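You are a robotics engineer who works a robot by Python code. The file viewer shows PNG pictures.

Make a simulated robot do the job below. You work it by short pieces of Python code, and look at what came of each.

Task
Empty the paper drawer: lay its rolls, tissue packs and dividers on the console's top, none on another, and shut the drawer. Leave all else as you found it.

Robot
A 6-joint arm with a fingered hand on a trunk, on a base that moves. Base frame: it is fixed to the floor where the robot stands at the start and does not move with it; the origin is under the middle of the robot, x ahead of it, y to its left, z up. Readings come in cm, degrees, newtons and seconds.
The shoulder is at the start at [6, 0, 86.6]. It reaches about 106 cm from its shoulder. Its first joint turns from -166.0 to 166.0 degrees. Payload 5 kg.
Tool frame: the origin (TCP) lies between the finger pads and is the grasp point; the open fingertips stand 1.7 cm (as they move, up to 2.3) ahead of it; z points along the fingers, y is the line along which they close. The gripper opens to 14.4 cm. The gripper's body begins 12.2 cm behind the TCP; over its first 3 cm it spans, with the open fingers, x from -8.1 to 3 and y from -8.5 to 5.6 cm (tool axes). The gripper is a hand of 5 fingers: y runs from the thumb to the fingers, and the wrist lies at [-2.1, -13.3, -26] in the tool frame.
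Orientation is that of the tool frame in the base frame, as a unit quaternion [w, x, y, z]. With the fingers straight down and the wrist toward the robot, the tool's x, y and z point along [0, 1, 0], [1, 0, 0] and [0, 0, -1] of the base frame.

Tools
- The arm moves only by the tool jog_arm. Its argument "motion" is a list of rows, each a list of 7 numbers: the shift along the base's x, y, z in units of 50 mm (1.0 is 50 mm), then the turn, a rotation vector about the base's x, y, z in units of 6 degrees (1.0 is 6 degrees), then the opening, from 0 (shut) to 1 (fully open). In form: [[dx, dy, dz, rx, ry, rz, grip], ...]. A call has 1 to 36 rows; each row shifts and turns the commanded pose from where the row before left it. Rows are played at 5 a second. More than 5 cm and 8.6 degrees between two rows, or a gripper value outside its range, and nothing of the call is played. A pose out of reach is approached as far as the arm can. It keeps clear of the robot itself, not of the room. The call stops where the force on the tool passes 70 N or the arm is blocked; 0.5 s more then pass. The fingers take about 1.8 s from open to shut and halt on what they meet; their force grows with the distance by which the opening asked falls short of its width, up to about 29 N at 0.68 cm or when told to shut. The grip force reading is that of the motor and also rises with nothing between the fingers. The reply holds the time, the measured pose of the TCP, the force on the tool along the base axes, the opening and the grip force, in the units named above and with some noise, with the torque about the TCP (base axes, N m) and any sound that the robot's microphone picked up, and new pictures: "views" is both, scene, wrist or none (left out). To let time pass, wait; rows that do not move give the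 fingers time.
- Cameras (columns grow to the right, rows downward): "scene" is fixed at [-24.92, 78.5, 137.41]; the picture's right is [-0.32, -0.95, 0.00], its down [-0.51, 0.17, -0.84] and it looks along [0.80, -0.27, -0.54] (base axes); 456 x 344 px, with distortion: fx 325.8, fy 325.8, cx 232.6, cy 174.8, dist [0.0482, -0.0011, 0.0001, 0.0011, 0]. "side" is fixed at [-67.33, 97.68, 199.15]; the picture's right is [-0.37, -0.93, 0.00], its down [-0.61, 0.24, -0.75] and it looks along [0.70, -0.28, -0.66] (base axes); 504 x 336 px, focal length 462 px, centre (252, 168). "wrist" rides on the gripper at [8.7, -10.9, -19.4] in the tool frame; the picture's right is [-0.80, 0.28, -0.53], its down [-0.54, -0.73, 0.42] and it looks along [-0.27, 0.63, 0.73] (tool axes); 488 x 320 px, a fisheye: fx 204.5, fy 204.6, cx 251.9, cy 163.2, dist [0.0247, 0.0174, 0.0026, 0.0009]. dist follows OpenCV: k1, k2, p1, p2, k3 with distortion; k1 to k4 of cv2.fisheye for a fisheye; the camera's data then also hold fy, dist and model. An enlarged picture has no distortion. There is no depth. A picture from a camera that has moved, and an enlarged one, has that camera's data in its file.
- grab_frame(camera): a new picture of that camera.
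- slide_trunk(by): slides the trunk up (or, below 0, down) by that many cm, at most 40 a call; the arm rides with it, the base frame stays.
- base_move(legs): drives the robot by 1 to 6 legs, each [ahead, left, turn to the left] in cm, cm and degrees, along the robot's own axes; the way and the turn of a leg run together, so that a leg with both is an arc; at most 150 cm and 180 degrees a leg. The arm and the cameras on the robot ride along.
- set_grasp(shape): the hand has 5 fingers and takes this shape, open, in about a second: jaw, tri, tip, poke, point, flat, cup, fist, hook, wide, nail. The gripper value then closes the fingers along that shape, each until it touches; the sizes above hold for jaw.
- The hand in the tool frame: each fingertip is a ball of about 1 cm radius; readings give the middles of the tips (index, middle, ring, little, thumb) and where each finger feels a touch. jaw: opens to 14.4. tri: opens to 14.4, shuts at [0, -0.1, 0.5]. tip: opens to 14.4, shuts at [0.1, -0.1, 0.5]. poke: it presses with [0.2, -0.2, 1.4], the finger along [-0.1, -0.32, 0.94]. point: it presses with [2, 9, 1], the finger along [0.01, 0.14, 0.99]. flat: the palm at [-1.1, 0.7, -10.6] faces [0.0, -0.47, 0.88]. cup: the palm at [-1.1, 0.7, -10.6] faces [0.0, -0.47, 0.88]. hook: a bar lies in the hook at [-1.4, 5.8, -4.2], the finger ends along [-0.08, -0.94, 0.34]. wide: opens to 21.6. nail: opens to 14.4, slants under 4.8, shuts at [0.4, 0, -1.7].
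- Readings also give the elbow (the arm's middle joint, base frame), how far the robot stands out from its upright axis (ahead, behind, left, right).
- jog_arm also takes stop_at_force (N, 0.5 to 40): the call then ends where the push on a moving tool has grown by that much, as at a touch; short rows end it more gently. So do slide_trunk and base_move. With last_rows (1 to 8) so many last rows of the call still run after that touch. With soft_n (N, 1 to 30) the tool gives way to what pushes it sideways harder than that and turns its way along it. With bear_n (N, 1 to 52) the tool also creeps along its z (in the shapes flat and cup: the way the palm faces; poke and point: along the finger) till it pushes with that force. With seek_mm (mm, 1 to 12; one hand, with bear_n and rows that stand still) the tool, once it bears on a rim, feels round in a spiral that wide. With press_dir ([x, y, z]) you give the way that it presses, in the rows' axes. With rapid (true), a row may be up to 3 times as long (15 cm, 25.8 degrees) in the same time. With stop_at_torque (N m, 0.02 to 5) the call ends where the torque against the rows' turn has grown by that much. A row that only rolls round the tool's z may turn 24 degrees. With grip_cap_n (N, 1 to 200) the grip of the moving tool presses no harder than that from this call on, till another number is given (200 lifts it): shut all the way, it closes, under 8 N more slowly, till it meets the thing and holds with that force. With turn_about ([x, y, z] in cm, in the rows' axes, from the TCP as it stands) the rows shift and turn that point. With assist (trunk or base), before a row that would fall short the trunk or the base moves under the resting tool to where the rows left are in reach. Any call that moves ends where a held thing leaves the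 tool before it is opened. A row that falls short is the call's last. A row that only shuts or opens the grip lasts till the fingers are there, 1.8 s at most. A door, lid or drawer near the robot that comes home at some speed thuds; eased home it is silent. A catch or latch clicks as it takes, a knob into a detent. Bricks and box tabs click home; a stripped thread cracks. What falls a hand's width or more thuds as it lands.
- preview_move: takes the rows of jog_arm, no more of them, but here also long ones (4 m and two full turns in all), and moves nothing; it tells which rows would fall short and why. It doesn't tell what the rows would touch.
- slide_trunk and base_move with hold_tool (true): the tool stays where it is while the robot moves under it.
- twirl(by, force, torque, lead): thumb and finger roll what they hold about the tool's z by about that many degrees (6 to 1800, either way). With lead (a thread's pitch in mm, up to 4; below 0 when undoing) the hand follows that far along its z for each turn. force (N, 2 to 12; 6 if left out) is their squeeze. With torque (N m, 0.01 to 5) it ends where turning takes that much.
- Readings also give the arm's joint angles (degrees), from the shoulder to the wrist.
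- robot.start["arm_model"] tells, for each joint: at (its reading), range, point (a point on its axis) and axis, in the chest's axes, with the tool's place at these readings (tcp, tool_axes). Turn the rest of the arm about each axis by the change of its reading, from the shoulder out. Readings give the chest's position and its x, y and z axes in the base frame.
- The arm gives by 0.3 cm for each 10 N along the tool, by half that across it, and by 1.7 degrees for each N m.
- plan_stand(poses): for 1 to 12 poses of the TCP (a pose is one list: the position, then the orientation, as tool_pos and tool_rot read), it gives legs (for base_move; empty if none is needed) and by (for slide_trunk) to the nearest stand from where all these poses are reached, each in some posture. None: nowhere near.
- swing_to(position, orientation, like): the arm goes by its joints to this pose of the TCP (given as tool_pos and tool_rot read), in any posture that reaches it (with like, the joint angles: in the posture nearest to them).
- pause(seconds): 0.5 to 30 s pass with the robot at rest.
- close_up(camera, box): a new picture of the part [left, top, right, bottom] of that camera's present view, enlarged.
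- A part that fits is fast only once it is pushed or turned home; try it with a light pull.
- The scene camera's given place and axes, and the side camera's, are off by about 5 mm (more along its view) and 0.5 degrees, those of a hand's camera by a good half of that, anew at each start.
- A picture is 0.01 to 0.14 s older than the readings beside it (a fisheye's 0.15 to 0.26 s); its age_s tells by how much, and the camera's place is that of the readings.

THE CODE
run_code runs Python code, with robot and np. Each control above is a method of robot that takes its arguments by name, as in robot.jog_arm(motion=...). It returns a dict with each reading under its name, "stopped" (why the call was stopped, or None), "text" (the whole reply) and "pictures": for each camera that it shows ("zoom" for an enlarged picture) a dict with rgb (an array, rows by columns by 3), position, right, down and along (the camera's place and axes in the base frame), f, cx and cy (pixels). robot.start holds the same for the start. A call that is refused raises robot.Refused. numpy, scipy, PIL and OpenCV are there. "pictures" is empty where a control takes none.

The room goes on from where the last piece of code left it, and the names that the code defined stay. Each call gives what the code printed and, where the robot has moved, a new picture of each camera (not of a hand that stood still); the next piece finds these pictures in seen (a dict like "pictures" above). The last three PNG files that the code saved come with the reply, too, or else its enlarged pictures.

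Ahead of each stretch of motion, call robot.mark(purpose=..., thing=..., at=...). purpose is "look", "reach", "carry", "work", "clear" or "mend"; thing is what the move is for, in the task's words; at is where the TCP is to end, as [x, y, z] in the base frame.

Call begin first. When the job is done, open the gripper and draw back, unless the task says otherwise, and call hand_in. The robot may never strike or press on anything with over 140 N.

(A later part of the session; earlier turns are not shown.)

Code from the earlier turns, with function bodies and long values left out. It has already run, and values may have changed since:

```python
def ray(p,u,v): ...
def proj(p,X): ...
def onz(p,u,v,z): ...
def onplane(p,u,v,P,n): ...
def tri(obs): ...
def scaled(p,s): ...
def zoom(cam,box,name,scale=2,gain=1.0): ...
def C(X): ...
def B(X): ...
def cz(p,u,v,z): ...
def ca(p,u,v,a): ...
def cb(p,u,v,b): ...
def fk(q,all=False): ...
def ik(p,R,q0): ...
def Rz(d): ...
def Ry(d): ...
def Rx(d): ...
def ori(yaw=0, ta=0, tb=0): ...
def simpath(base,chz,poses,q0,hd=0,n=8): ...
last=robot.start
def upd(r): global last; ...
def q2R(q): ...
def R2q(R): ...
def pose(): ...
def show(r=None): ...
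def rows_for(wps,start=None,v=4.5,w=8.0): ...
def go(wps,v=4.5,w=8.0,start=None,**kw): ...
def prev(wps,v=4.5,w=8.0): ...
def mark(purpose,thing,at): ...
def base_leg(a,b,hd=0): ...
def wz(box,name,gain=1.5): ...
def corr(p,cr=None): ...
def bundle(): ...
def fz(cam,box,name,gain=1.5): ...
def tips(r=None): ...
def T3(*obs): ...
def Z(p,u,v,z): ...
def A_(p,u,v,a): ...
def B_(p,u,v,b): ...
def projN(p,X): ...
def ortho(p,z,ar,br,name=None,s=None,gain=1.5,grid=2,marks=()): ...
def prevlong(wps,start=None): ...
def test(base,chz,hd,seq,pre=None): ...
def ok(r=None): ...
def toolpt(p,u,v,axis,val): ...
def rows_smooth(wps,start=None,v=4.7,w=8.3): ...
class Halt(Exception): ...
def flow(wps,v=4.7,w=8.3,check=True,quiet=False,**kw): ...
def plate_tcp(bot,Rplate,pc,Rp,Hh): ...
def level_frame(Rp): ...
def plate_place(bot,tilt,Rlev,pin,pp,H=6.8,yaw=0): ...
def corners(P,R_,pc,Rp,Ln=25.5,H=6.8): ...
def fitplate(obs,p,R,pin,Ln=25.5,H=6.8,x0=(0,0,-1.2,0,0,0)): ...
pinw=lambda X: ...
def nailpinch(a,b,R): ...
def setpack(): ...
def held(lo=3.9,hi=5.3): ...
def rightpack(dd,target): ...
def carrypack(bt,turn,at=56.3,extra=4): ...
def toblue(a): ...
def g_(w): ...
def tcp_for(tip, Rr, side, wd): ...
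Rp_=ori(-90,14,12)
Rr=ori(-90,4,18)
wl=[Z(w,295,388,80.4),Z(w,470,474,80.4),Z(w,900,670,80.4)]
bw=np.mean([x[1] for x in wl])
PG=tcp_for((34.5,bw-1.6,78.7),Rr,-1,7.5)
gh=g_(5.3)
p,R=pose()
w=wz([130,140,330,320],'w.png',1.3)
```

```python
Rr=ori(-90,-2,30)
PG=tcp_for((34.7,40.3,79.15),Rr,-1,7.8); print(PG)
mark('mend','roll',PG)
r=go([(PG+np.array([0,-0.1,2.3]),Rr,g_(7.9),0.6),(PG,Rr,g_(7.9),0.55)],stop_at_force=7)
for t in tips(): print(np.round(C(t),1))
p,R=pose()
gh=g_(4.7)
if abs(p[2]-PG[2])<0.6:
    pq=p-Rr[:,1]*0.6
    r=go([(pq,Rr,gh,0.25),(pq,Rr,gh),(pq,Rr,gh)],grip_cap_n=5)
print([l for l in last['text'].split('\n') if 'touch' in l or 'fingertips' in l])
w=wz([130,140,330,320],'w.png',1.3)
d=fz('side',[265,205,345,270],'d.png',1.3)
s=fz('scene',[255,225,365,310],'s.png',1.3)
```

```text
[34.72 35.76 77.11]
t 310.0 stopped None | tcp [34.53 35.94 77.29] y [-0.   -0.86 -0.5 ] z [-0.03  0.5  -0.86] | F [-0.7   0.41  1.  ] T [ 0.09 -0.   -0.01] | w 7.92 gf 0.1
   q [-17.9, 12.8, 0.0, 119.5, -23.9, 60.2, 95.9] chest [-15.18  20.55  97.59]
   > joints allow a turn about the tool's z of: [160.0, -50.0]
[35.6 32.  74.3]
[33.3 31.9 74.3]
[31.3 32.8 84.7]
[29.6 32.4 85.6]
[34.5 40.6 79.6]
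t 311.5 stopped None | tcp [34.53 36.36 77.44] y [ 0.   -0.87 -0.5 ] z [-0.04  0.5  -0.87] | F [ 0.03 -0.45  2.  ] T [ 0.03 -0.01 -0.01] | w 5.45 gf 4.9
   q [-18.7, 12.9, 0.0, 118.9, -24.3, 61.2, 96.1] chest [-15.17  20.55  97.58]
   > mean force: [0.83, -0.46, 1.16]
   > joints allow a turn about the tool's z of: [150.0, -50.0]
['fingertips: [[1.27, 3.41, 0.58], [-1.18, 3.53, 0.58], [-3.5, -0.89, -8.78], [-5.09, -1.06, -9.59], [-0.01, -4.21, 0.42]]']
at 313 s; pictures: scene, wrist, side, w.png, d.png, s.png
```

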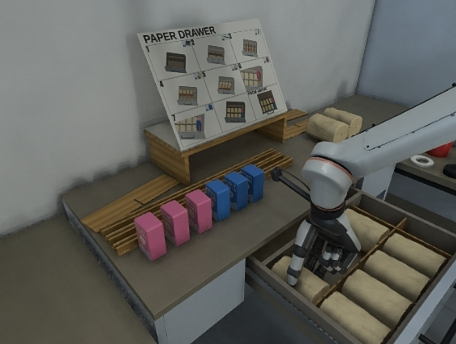

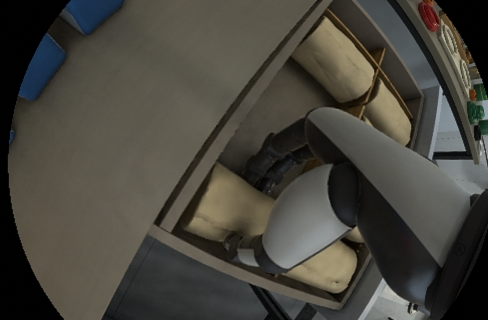

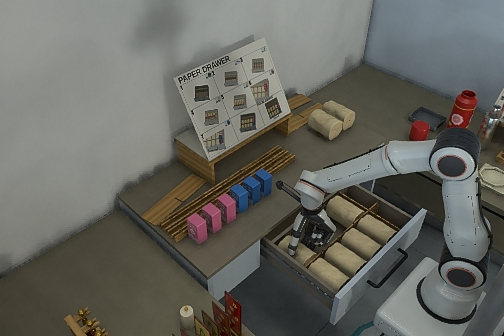

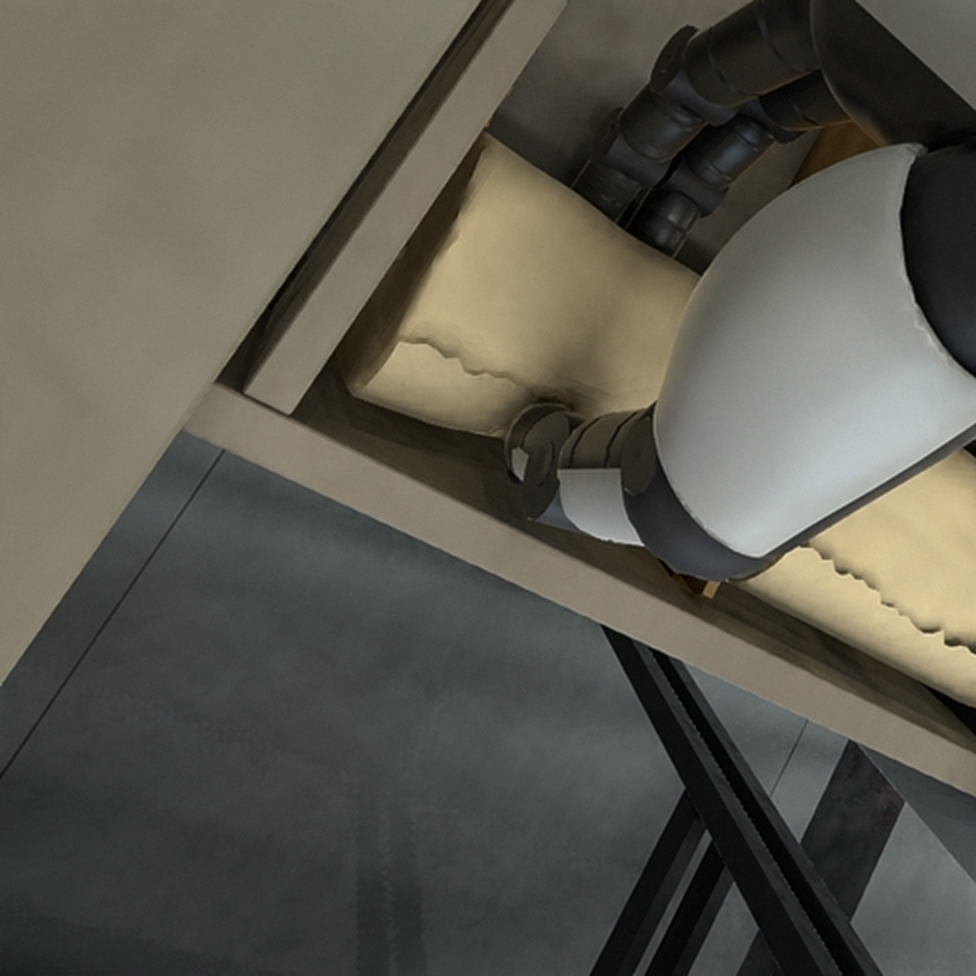

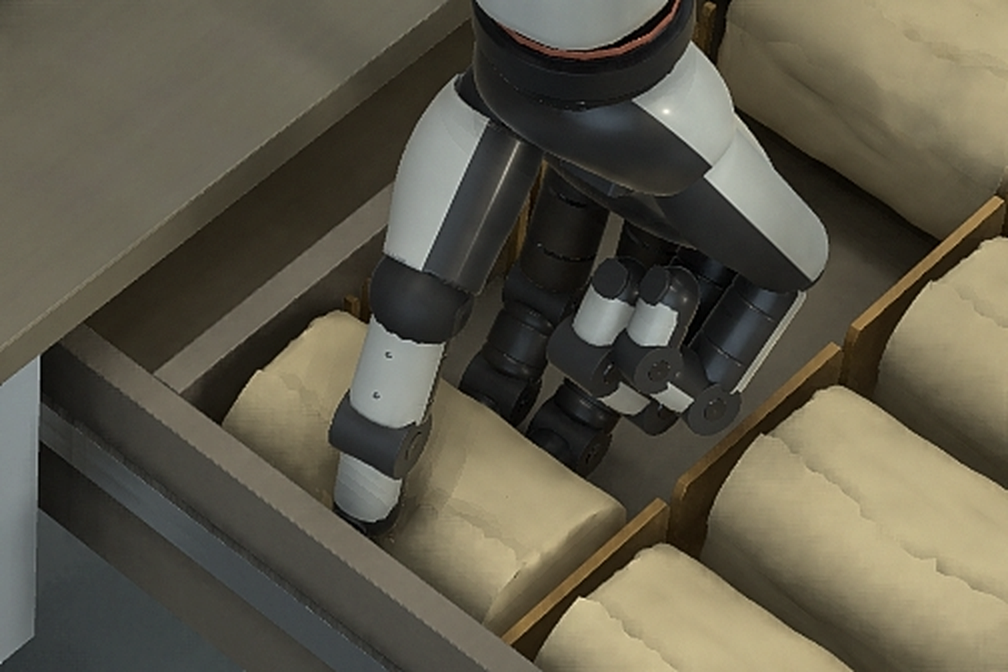

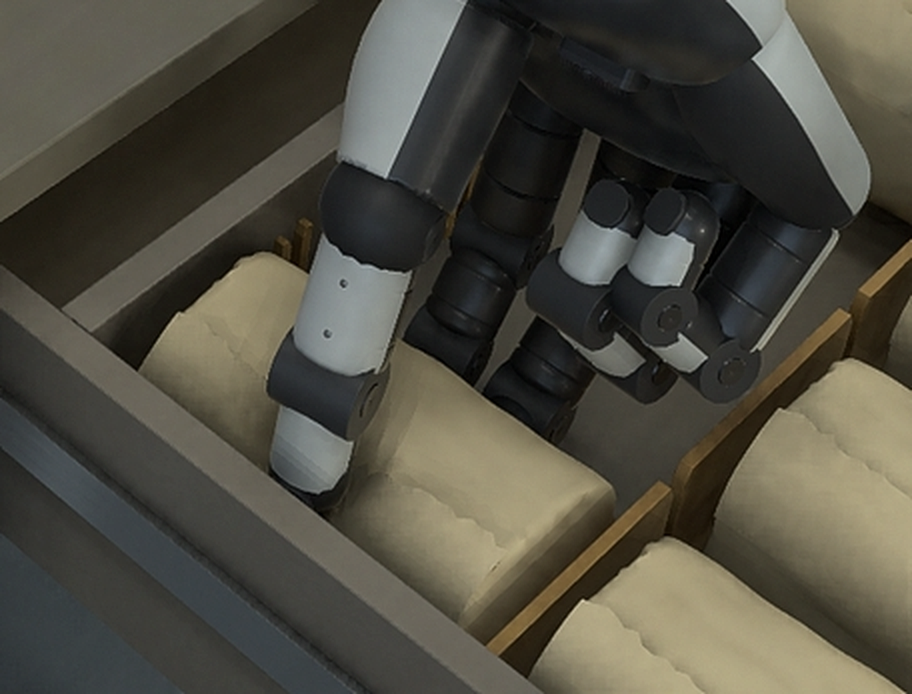

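```python
print('card top right',T3((seen['scene'],258,19),(seen['side'],265,37)),'bottom right',T3((seen['scene'],288,110),(seen['side'],290,110)))
p,R=pose()
Rp_=ori(-90,4,26)
mark('carry','roll',(63.5,2.3,91.1))
r=flow([(p+np.array([0,-0.5,1.6]),Rr,gh,0.9),(p+np.array([0,-2,9]),Rr,gh,3),((36,28,95),ori(-90,2,28),gh),((48,9,97),ori(-90,6,26),gh),((58,2.8,96.3),ori(-90,6,26),gh),((63.2,2.3,94.8),Rp_,gh,3),((63.5,2.3,92.8),Rp_,gh,1.5)])
w=wz([130,140,330,320],'w.png',1.3)
d2=fz('side',[275,105,355,165],'d.png',1.2)
s2=fz('scene',[270,105,365,175],'s.png',1.2)
```

```text
Traceback (most recent call last):
  File "code106", line 1, in <module>
    print('card top right',T3((seen['scene'],258,19),(seen['side'],265,37)),'bottom right',T3((seen['scene'],288,110),(seen['side'],290,110)))
                           ~~^^^^^^^^^^^^^^^^^^^^^^^^^^^^^^^^^^^^^^^^^^^^^^
  File "code24", line 3, in T3
    X,e=tri([(corr(p),u,v) for p,u,v in obs]); return C(X),e
              ~~~~^^^
  File "code14", line 4, in corr
    cr=cr or CORR; c=cr[p['cam']]
                        ~^^^^^^^
KeyError: 'cam'
at 313 s; pictures: none, as the robot has not moved
```

```python
sc=dict(seen['scene'],cam='scene'); sd=dict(seen['side'],cam='side')
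try:
    print('card top right',T3((sc,258,19),(sd,265,37)),'bottom right',T3((sc,288,110),(sd,290,110)))
except Exception as e: print('err',e)
p,R=pose()
Rp_=ori(-90,4,26)
W=[(p+np.array([0,-0.5,1.6]),Rr,gh,0.9),(p+np.array([0,-2,9]),Rr,gh,3),((36,28,95),ori(-90,2,28),gh),((48,9,97),ori(-90,6,26),gh),((58,2.8,96.3),ori(-90,6,26),gh),((63.2,2.3,94.8),Rp_,gh,3),((63.5,2.3,92.8),Rp_,gh,1.5)]
print(prev(W))
print(np.array((63.2,2.3,94.8))+Rp_@np.array([8.7,-10.9,-19.4]))
```

```text
card top right (array([ 87.11,  -0.46, 123.  ]), [0.23, 0.23]) bottom right (array([73.08, -1.46, 96.81]), [0.26, 0.26])
21 every row is in reach
fingertips at the last pose, as now bent (base frame): [[59.8, 25.1, 90.9], [57.6, 24.1, 90.7], [54.9, 22.5, 101.0], [53.5, 21.7, 101.6], [56.0, 30.7, 94.2]]
None
[ 70.53   3.35 117.52]
at 313 s; pictures: scene, wrist, side
```

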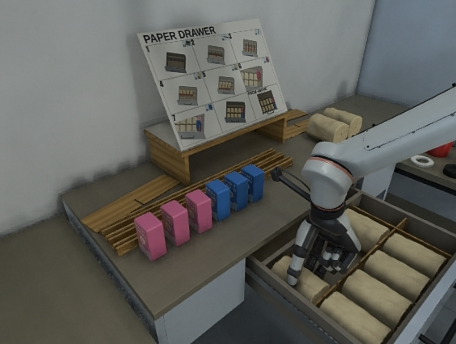

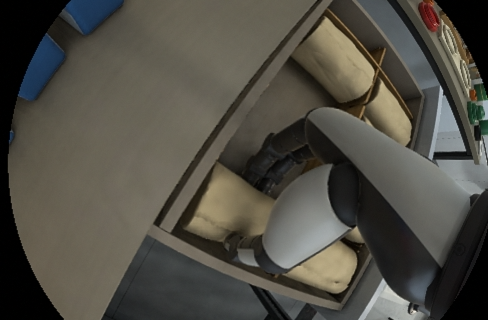

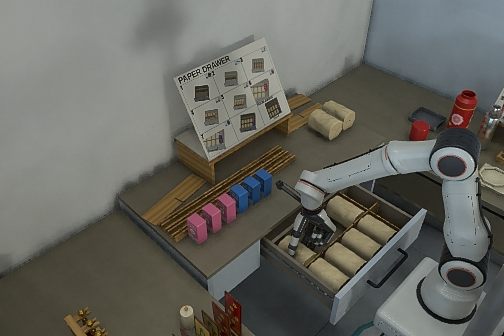

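```python
mark('carry','roll',(63.5,2.3,91.1))
r=flow(W)
w=wz([130,140,330,320],'w.png',1.3)
d2=fz('side',[275,105,355,165],'d.png',1.2)
s2=fz('scene',[270,105,365,175],'s.png',1.2)
```

```text
t 318.3 stopped None | tcp [63.69  2.29 92.91] y [ 0.   -0.9  -0.43] z [ 0.07  0.43 -0.9 ] | F [-0.38  0.38 -1.9 ] T [-0.06  0.01  0.01] | w 5.36 gf 5.0
   q [14.2, 50.6, 0.0, 37.9, -42.2, 102.9, 45.9] chest [-15.04  20.43  97.5 ]
   > joints allow a turn about the tool's z of: [0.0, -140.0]
at 320 s; pictures: scene, wrist, side, w.png, d.png, s.png
```

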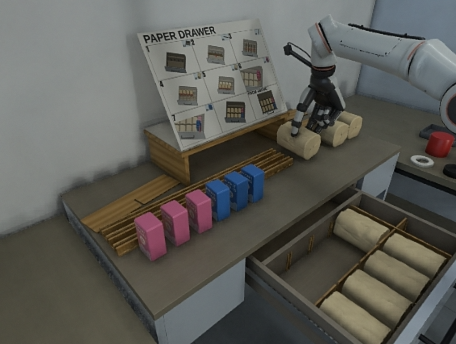

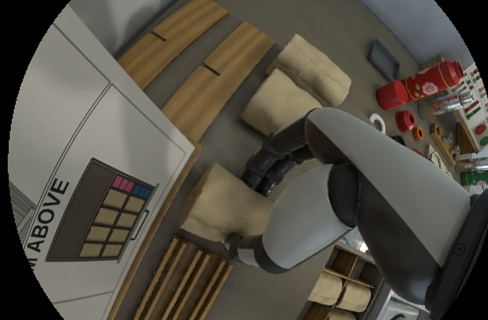

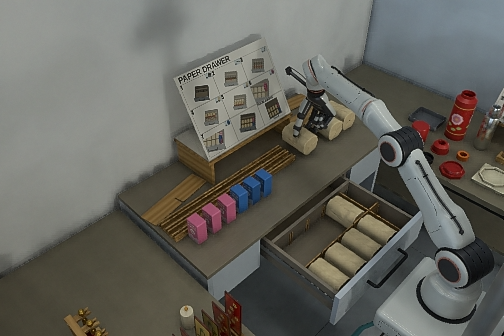

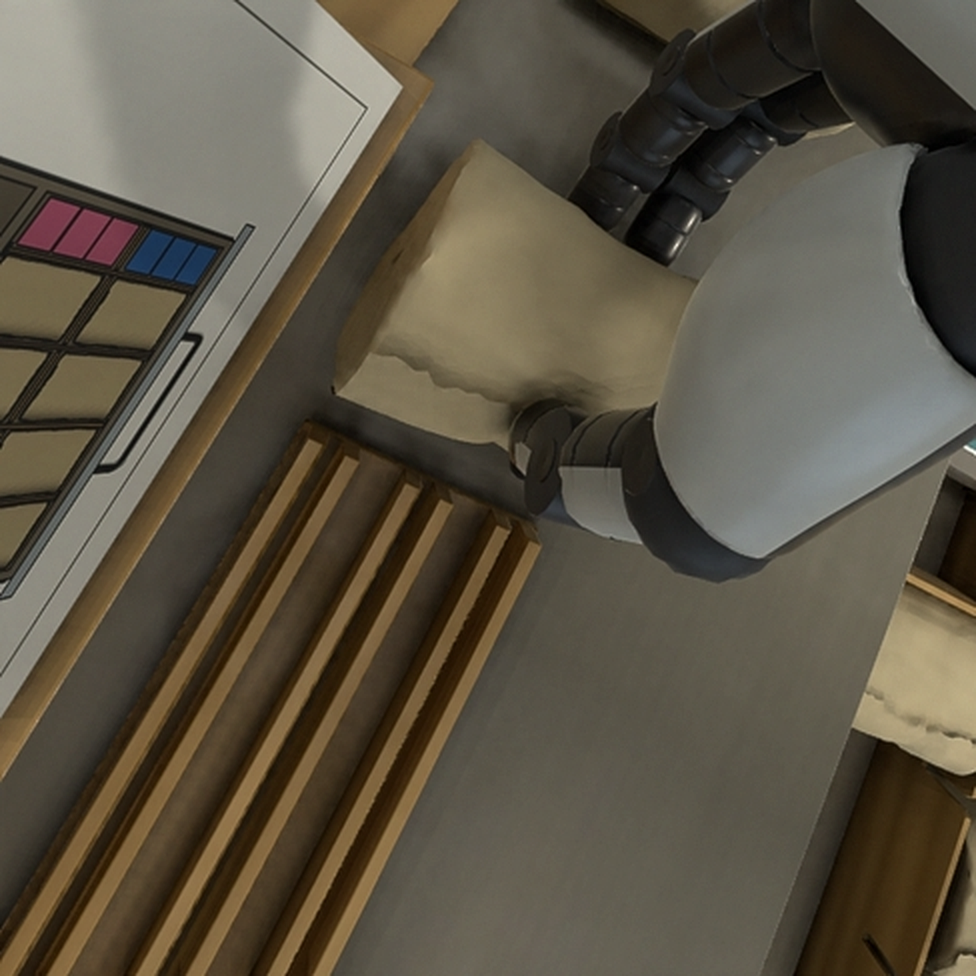

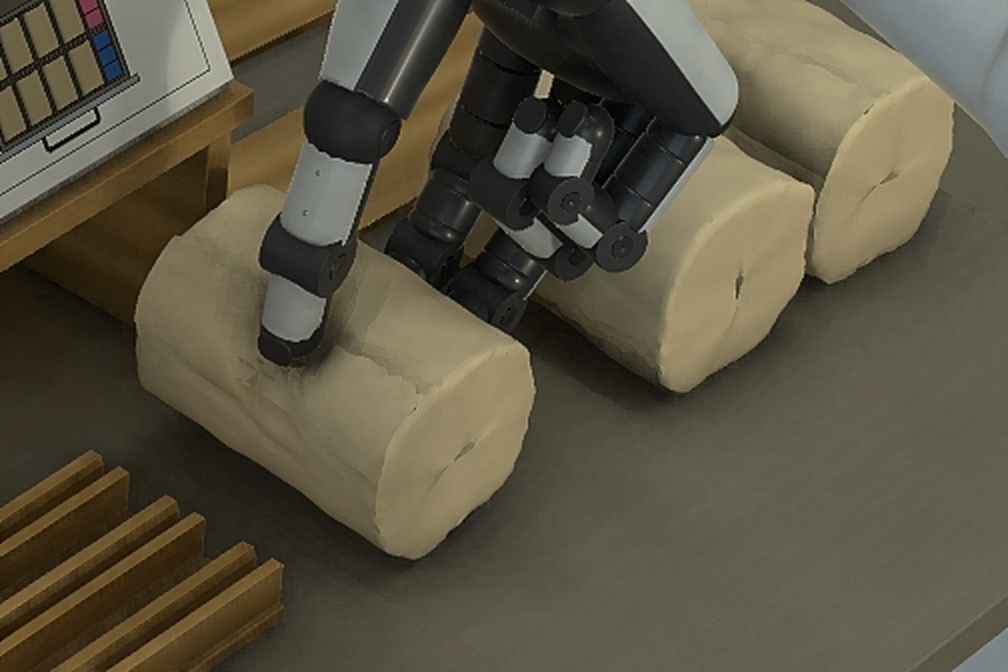

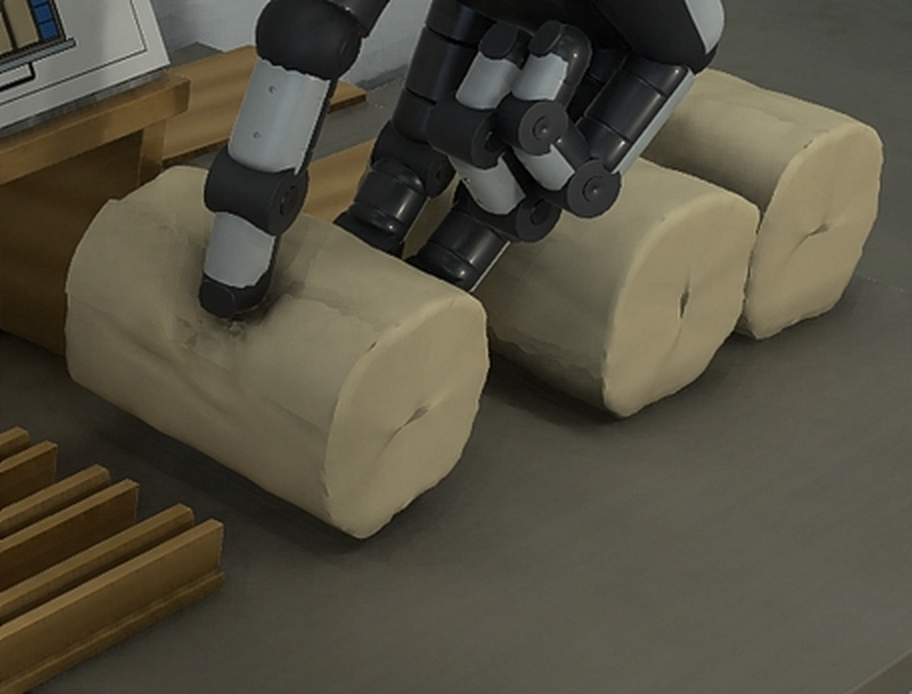

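```python
c,e=T3((s2,416,414),(d2,464,452)); print(c,e)
p,R=pose()
dz=c[2]-89.75+0.45
print(dz)
def release(Rq,w0,w1,up=7.0,side=0):
    p,R=pose()
    u=np.array([0,-Rq[1,2]/-Rq[2,2],1.0])   # up along the fingers' lean, in b only
    ws=np.linspace(w0,w1,5)[1:]
    W=[(p+u*0.0,Rq,g_(ws[0])),(p+u*0.0,Rq,g_(ws[1])),(p+u*0.0,Rq,g_(ws[2])),(p+u*0.1,Rq,g_(ws[3])),(p+u*0.4,Rq,g_(w1)),(p+u*2.2,Rq,g_(w1),0.9),(p+np.array([-2,u[1]*up*0.7,up]),Rq,g_(w1),2.5)]
    mark('clear','roll',W[-1][0])
    return go(W)
mark('carry','roll',(63.5,2.3,p[2]-dz))
r=go([((63.5,2.3,p[2]-dz),Rp_,gh,0.5)],stop_at_force=3.5)
r=release(Rp_,5.4,8.6,up=7)
w=wz([130,140,330,320],'w.png',1.3)
d=fz('side',[290,180,415,305],'d.png',1.2)
s2=fz('scene',[270,105,365,175],'s.png',1.2)
```

```text
[57.82  3.5  90.54] [0.03, 0.03]
1.242469412162191
t 320.9 stopped None | tcp [63.37  2.39 91.59] y [ 0.   -0.9  -0.44] z [ 0.07  0.44 -0.9 ] | F [0.93 0.14 0.7 ] T [ 0.04  0.01 -0.04] | w 5.3 gf 5.3
   q [14.3, 50.2, 0.0, 40.3, -41.1, 101.0, 47.0] chest [-15.04  20.43  97.51]
   > joints allow a turn about the tool's z of: [10.0, -140.0]
t 324.2 stopped None | tcp [61.3  -0.04 98.65] y [-0.   -0.9  -0.44] z [ 0.07  0.44 -0.9 ] | F [ 0.58  0.08 -0.3 ] T [-0.02  0.02  0.02] | w 8.52 gf 0.1
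   q [16.6, 49.1, 0.0, 32.4, -46.4, 112.5, 37.8] chest [-15.05  20.42  97.5 ]
   > joints allow a turn about the tool's z of: [0.0, -140.0]
at 324 s; pictures: scene, wrist, side, w.png, d.png, s.png
```

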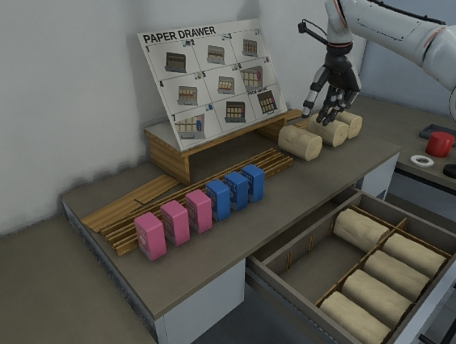

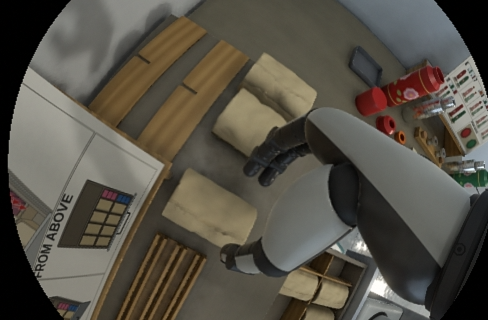

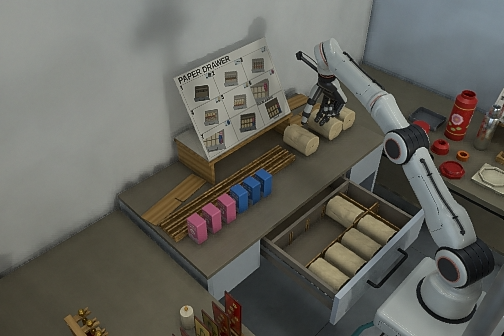

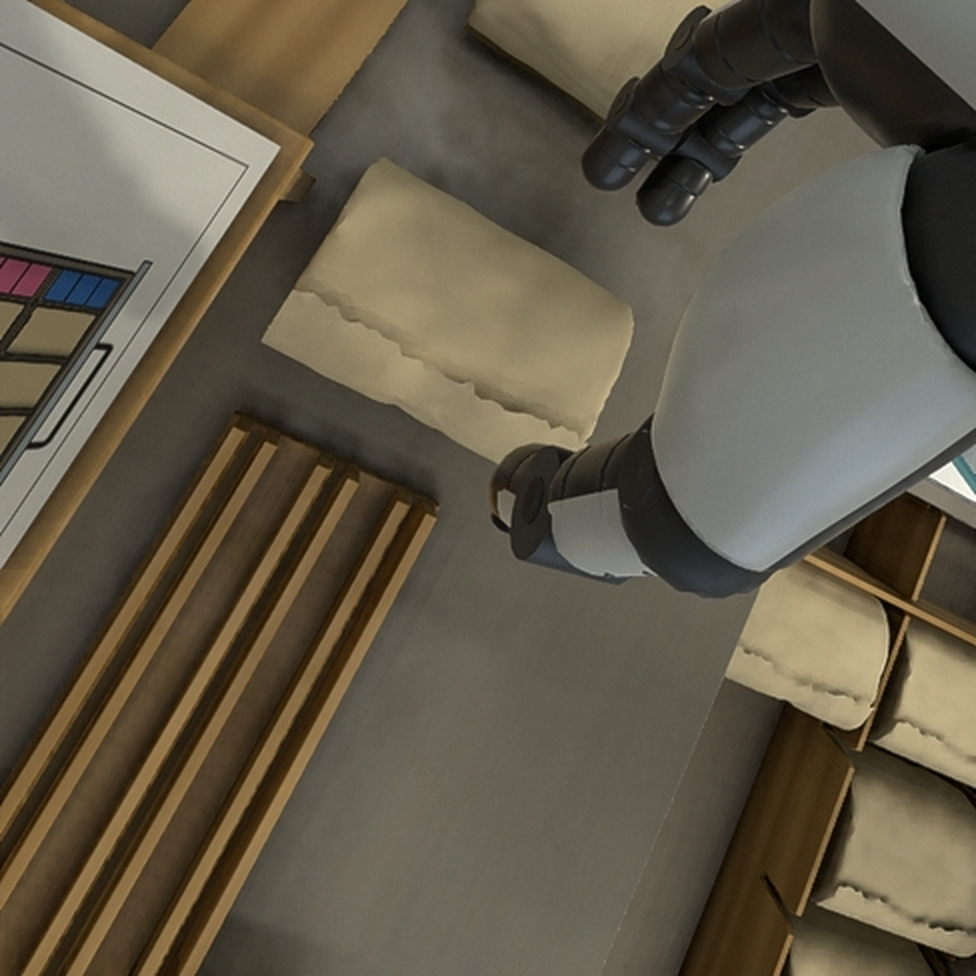

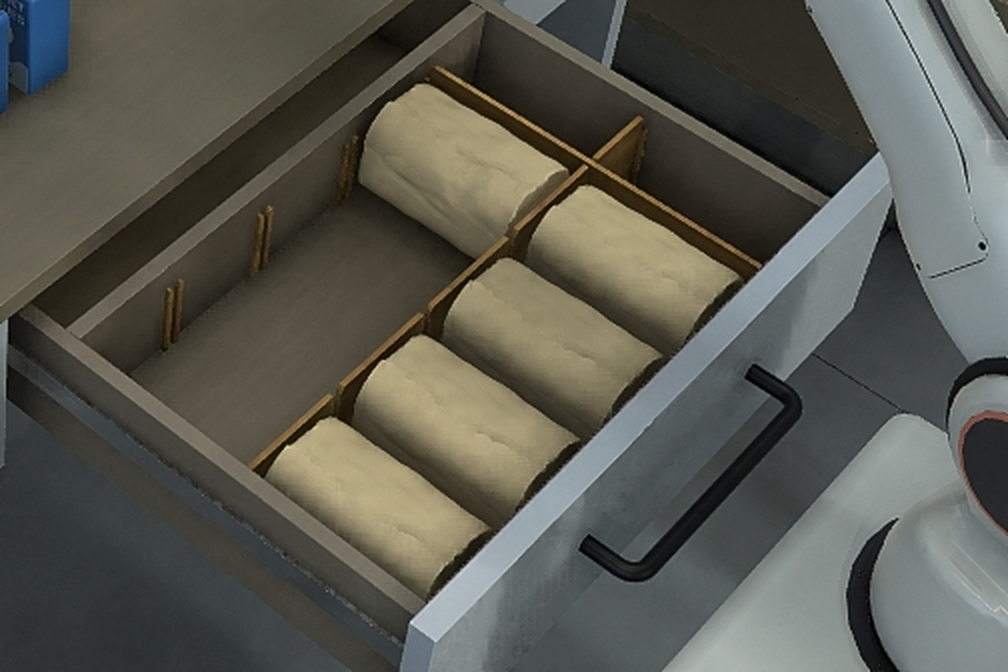

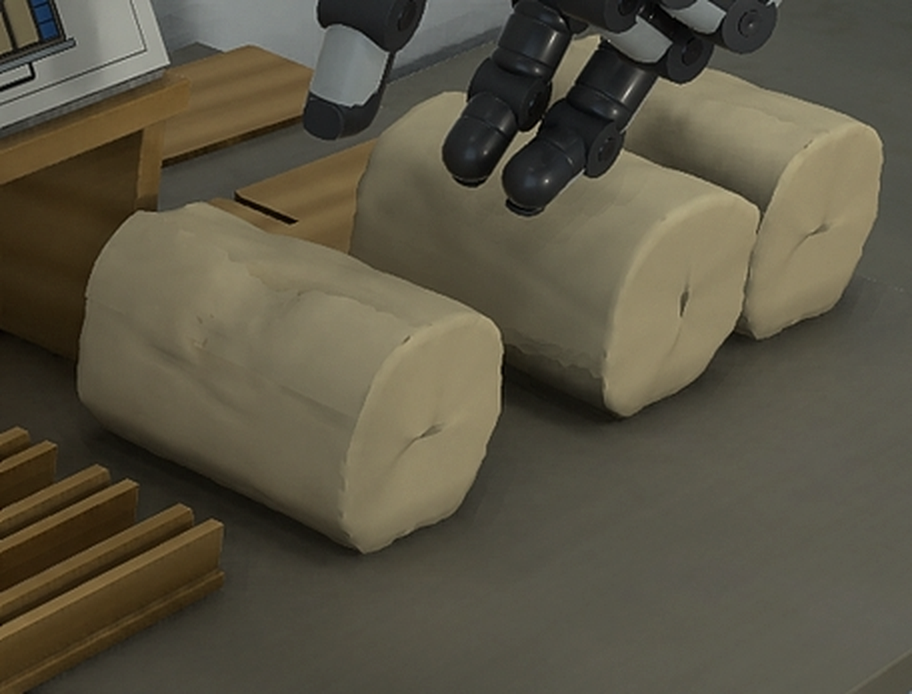

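```python
Rr=ori(-90,0,0)
mark('reach','divider',(31.0,5.9,78.7))
r=flow([((50,2,98),ori(-90,3,18),g_(6)),((34,5.5,92),Rr,g_(2.2)),((31.0,5.7,87),Rr,g_(2.2)),((31.0,5.7,82.3),Rr,g_(2.2),2.5)],grip_cap_n=200)
w=wz([130,140,330,320],'w.png',1.3)
d=fz('side',[310,180,390,245],'d.png',1.3)
s=fz('scene',[320,190,430,275],'s.png',1.3)
for t in tips(): print(np.round(C(t),2))
```

```text
t 327.7 stopped None | tcp [31.    5.61 82.22] y [-0.   -1.   -0.01] z [ 0.    0.01 -1.  ] | F [-0.38 -0.38  0.2 ] T [-0.02  0.01  0.04] | w 1.96 gf 0.1
   q [2.5, 1.7, 0.0, 130.3, -63.8, 65.8, 98.9] chest [-15.23  20.48  97.69]
   > joints allow a turn about the tool's z of: [150.0, -50.0]
[32.23  3.49 81.64]
[29.79  3.43 81.63]
[27.47  6.66 90.02]
[25.73  6.76 90.96]
[31.    7.8  81.83]
at 328 s; pictures: scene, wrist, side, w.png, d.png, s.png
```

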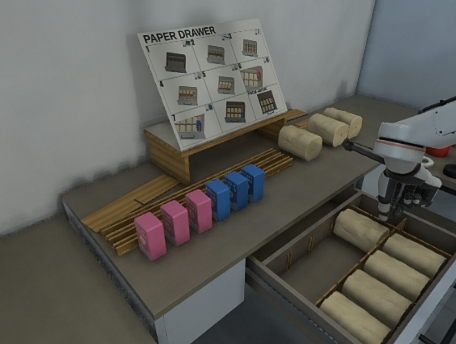

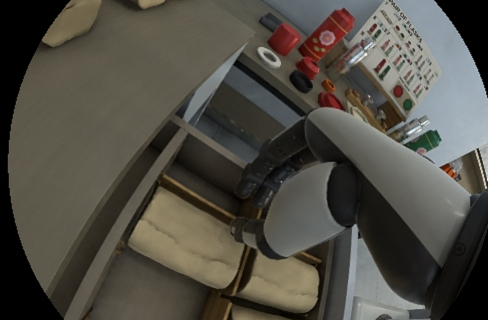

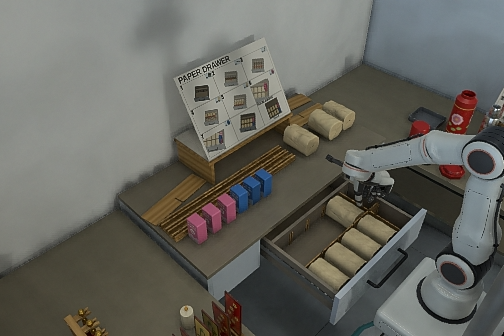

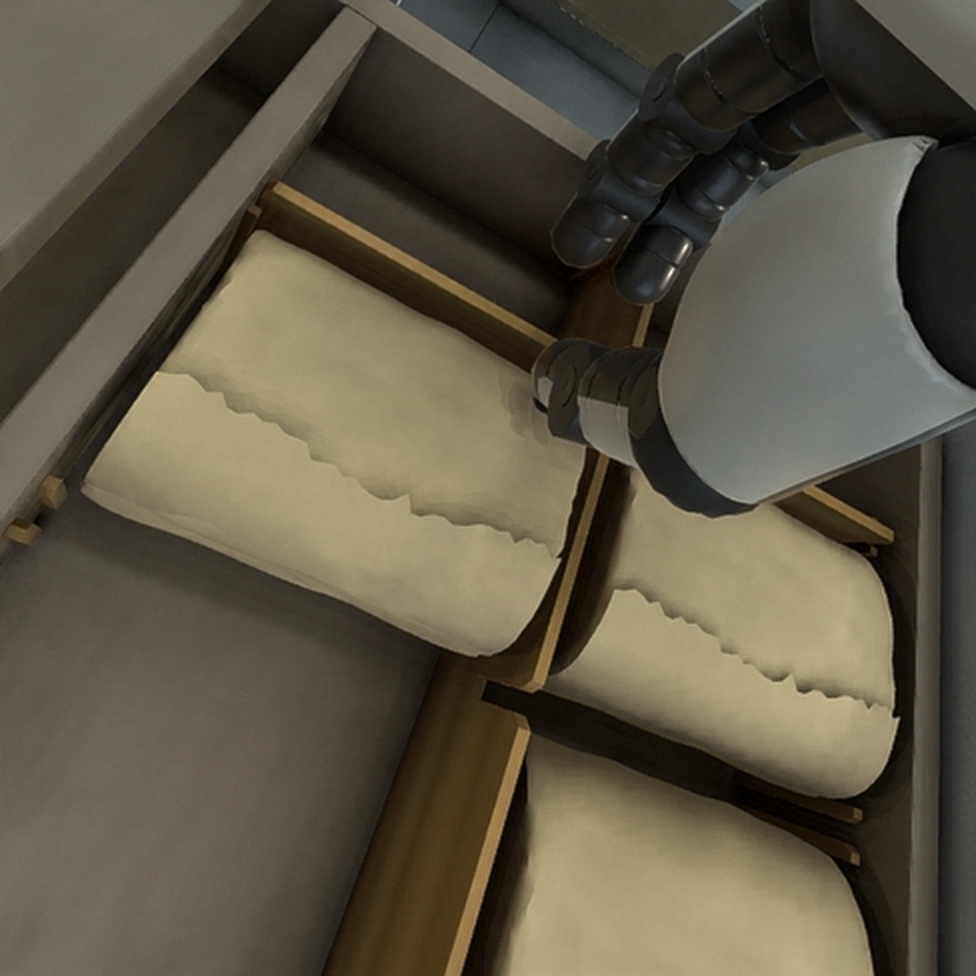

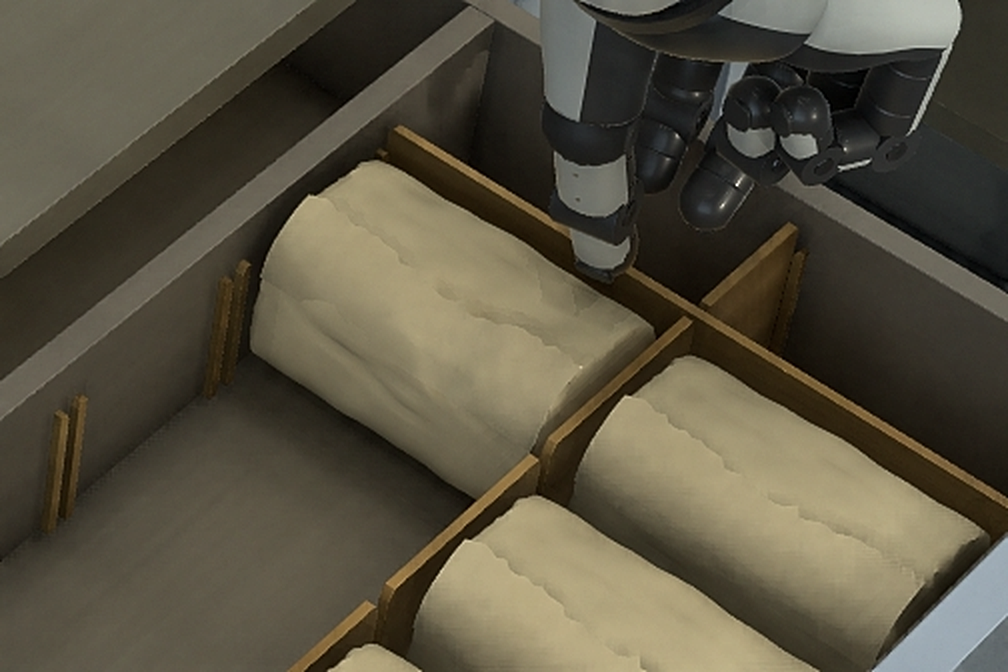

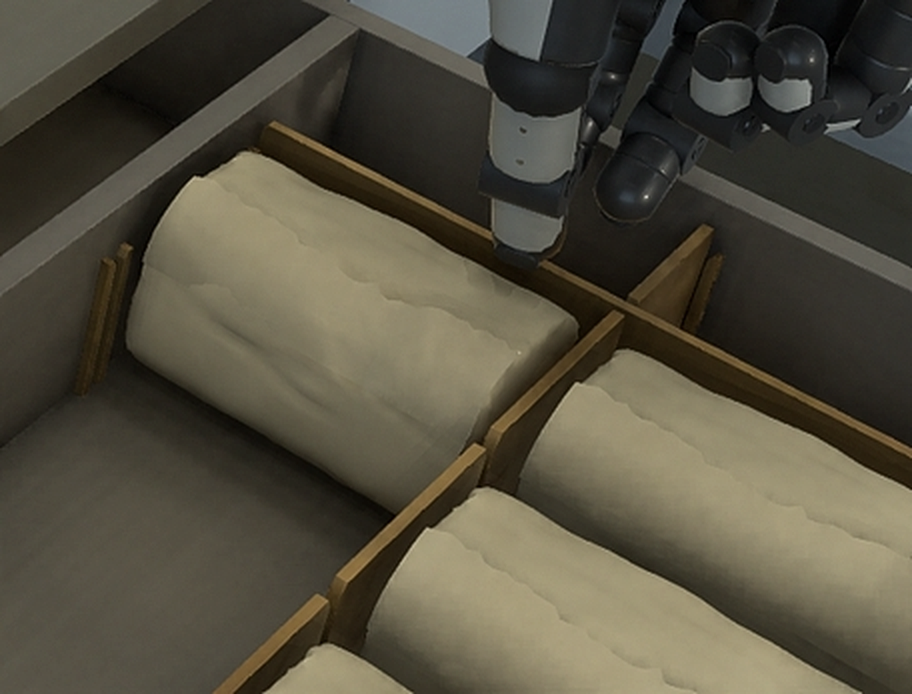

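```python
e1=Z(w,276,186,79.4);e2=Z(w,552,342,79.4);e3=Z(w,892,535,79.4)
print(e1,e2,e3, Z(w,590,500,79.4),Z(w,642,330,79.4))
print(T3((w,276,186),(d,398,129),(s,273,125)))
bd=e2[1]
assert 5.7<bd<6.7
mark('reach','divider',(31.0,bd,78.6))
r=go([((31.0,bd-0.45,80.5),Rr,g_(2.2),0.9),((31.0,bd-0.4,78.5),Rr,g_(2.2),0.5)],stop_at_force=10)
p,R=pose()
for t in tips(): print(np.round(C(t),2))
if p[2]<79.0:
    pq=np.array([31.0,bd,78.5])
    r=go([(pq,Rr,0,0.2),(pq,Rr,0),(pq,Rr,0)],grip_cap_n=16)
print([l for l in last['text'].split('\n') if 'touch' in l or 'fingertips' in l])
w=wz([130,140,330,320],'w.png',1.3)
d=fz('side',[310,180,390,245],'d.png',1.3)
s=fz('scene',[320,190,430,275],'s.png',1.3)
```

```text
[40.67  6.15 79.4 ] [30.94  6.12 79.4 ] [15.04  6.1  79.4 ] [27.96  9.92 79.4 ] [27.9   4.07 79.4 ]
(array([40.72,  6.13, 79.27]), [0.05, 0.03, 0.02])
t 329.9 stopped None | tcp [31.13  5.89 78.81] y [-0. -1. -0.] z [-0.  0. -1.] | F [-0.32 -0.74  7.  ] T [-0.04  0.01  0.03] | w 2.21 gf 0.0
   q [2.0, 5.9, 0.0, 131.5, -65.5, 62.2, 105.3] chest [-15.26  20.49  97.7 ]
   > touch: [-, [-1.18, 5.8, -1.72], -, -, -]
   > joints allow a turn about the tool's z of: [140.0, -60.0]
[32.36  3.77 78.24]
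[29.82  3.85 78.31]
[27.64  6.98 86.63]
[25.91  7.08 87.57]
[31.2   7.98 78.43]
t 331.4 stopped None | tcp [31.04  6.04 78.4 ] y [ 0.01 -1.   -0.  ] z [ 0.  0. -1.] | F [-0.3  -2.48  3.8 ] T [ 0.03 -0.01 -0.07] | w 0.0 gf 16.0
   q [1.9, 6.1, 0.0, 131.9, -65.6, 61.2, 106.0] chest [-15.26  20.48  97.69]
   > mean force: [0.6, -2.55, 5.29]
   > touch: [[1.31, -0.08, 0.61], [-1.15, -0.05, 0.53], -, -, [-0.01, -0.49, 0.28]]
   > joints allow a turn about the tool's z of: [140.0, -60.0]
['fingertips: [[1.31, 0.61, 0.64], [-1.28, 0.7, 0.54], [-3.47, -1.05, -8.19], [-5.1, -1.07, -9.1], [-0.01, -1.34, 0.36]]', 'touch: [[1.31, -0.08, 0.61], [-1.15, -0.05, 0.53], -, -, [-0.01, -0.49, 0.28]]']
at 333 s; pictures: scene, wrist, side, w.png, d.png, s.png
```

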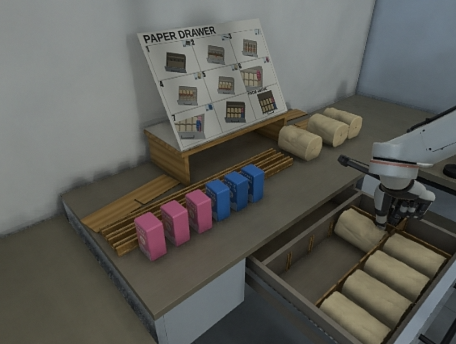

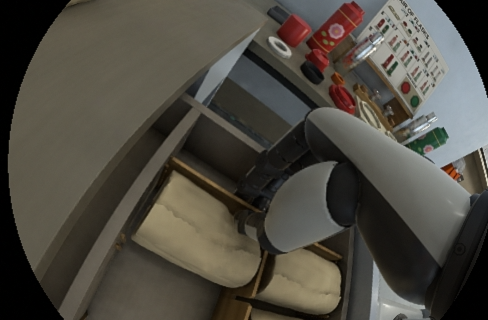

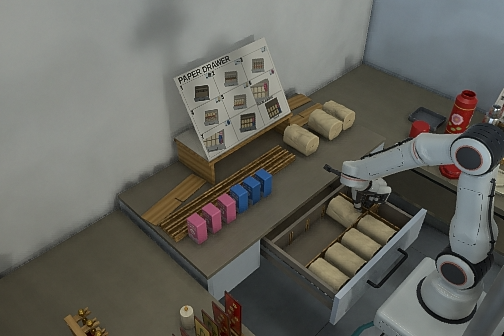

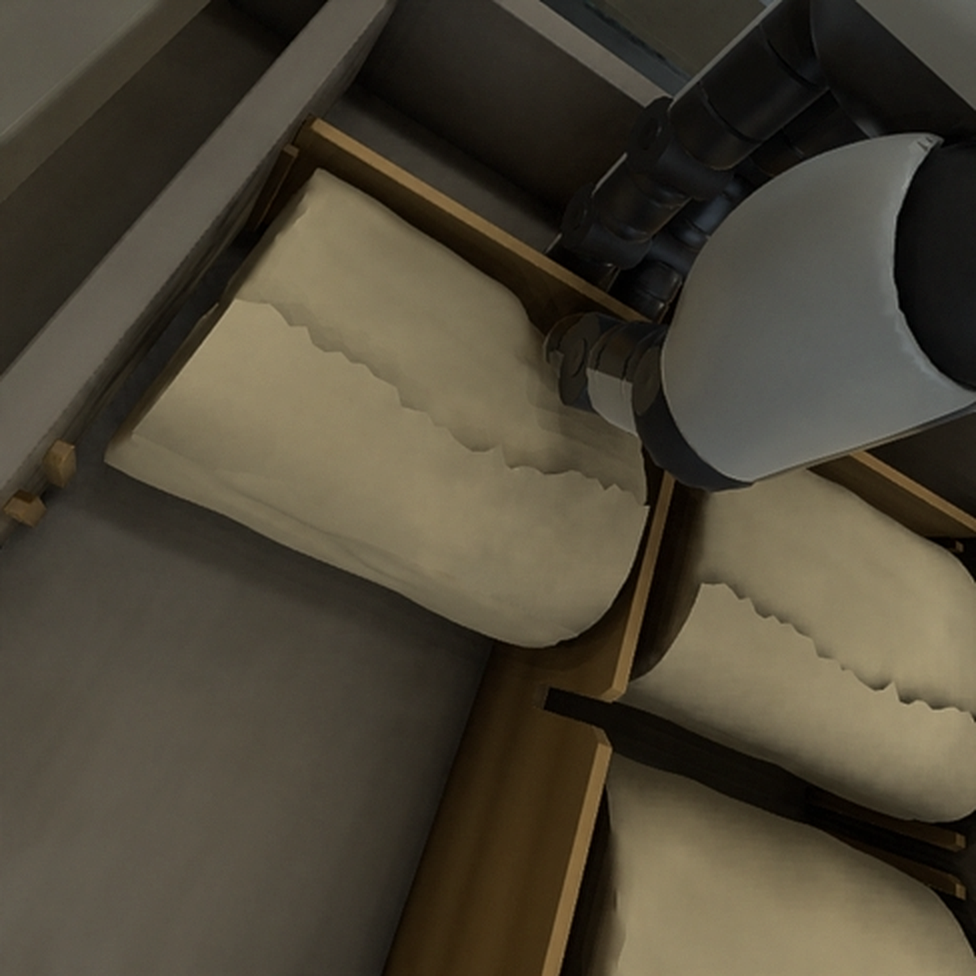

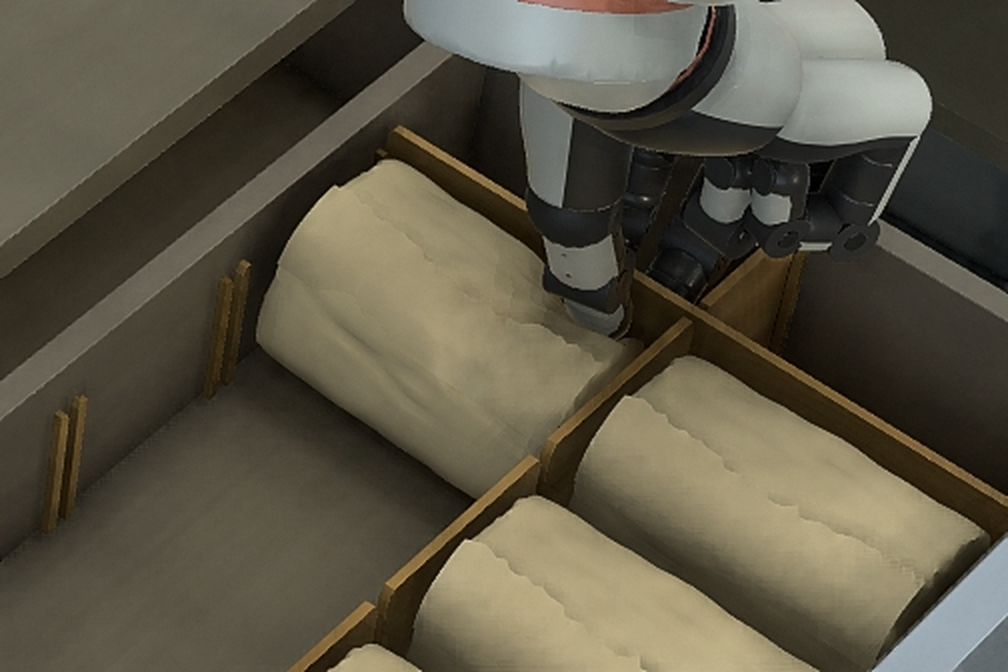

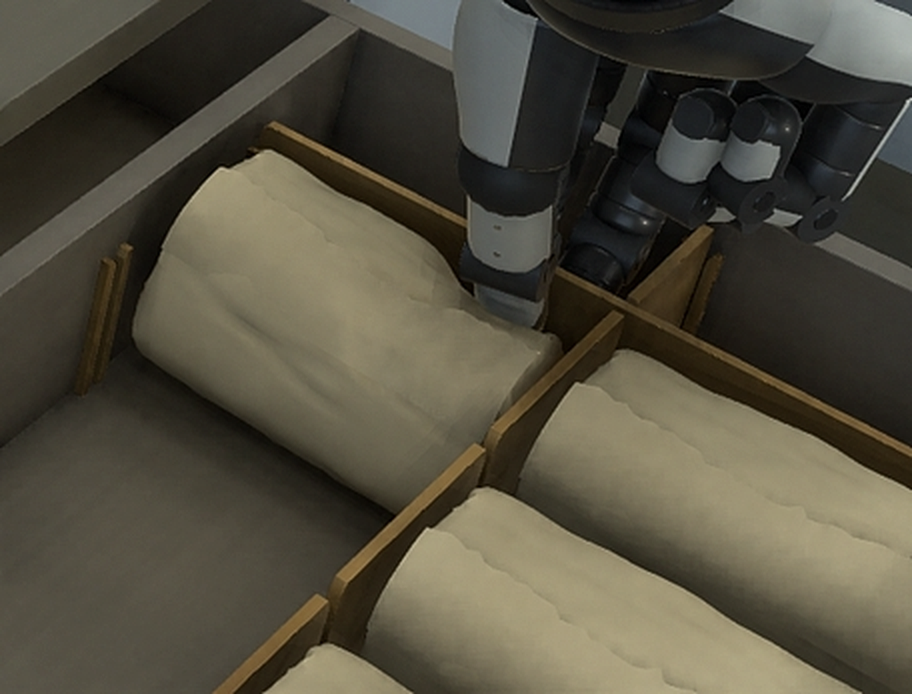

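```python
p,R=pose()
p0=np.array([31.0,6.15,78.5])
mark('carry','divider',(85,58,91))
r=go([(p0+np.array([0,0,1.2]),Rr,0,0.6),(p0+np.array([0,0,4.5]),Rr,0,1.2),(p0+np.array([0,0,8.5]),Rr,0,2),(p0+np.array([0,1,16]),Rr,0,4)],grip_cap_n=20)
w=wz([100,110,360,320],'w.png',1.3)
d=fz('side',[310,150,420,235],'d.png',1.3)
s=fz('scene',[320,140,456,255],'s.png',1.3)
print([l for l in last['text'].split('\n') if 'touch' in l or 'fingertips' in l])
```

```text
t 335.0 stopped None | tcp [30.73  7.09 94.24] y [-0. -1.  0.] z [-0. -0. -1.] | F [-0.98 -0.01 -0.9 ] T [-0.01  0.02  0.02] | w 0.0 gf 20.4
   q [-0.1, -8.5, 0.0, 122.1, -64.1, 84.9, 80.4] chest [-15.26  20.49  97.69]
   > touch: [[1.15, -0.21, 0.57], [-1.2, -0.06, 0.58], -, -, [0.0, -0.56, 0.32]]
   > joints allow a turn about the tool's z of: [150.0, -60.0]
['fingertips: [[1.11, 0.51, 0.55], [-1.25, 0.64, 0.58], [-3.58, -0.67, -9.26], [-5.27, -0.83, -10.05], [0.02, -1.4, 0.47]]', 'touch: [[1.15, -0.21, 0.57], [-1.2, -0.06, 0.58], -, -, [0.0, -0.56, 0.32]]']
at 335 s; pictures: scene, wrist, side, w.png, d.png, s.png
```

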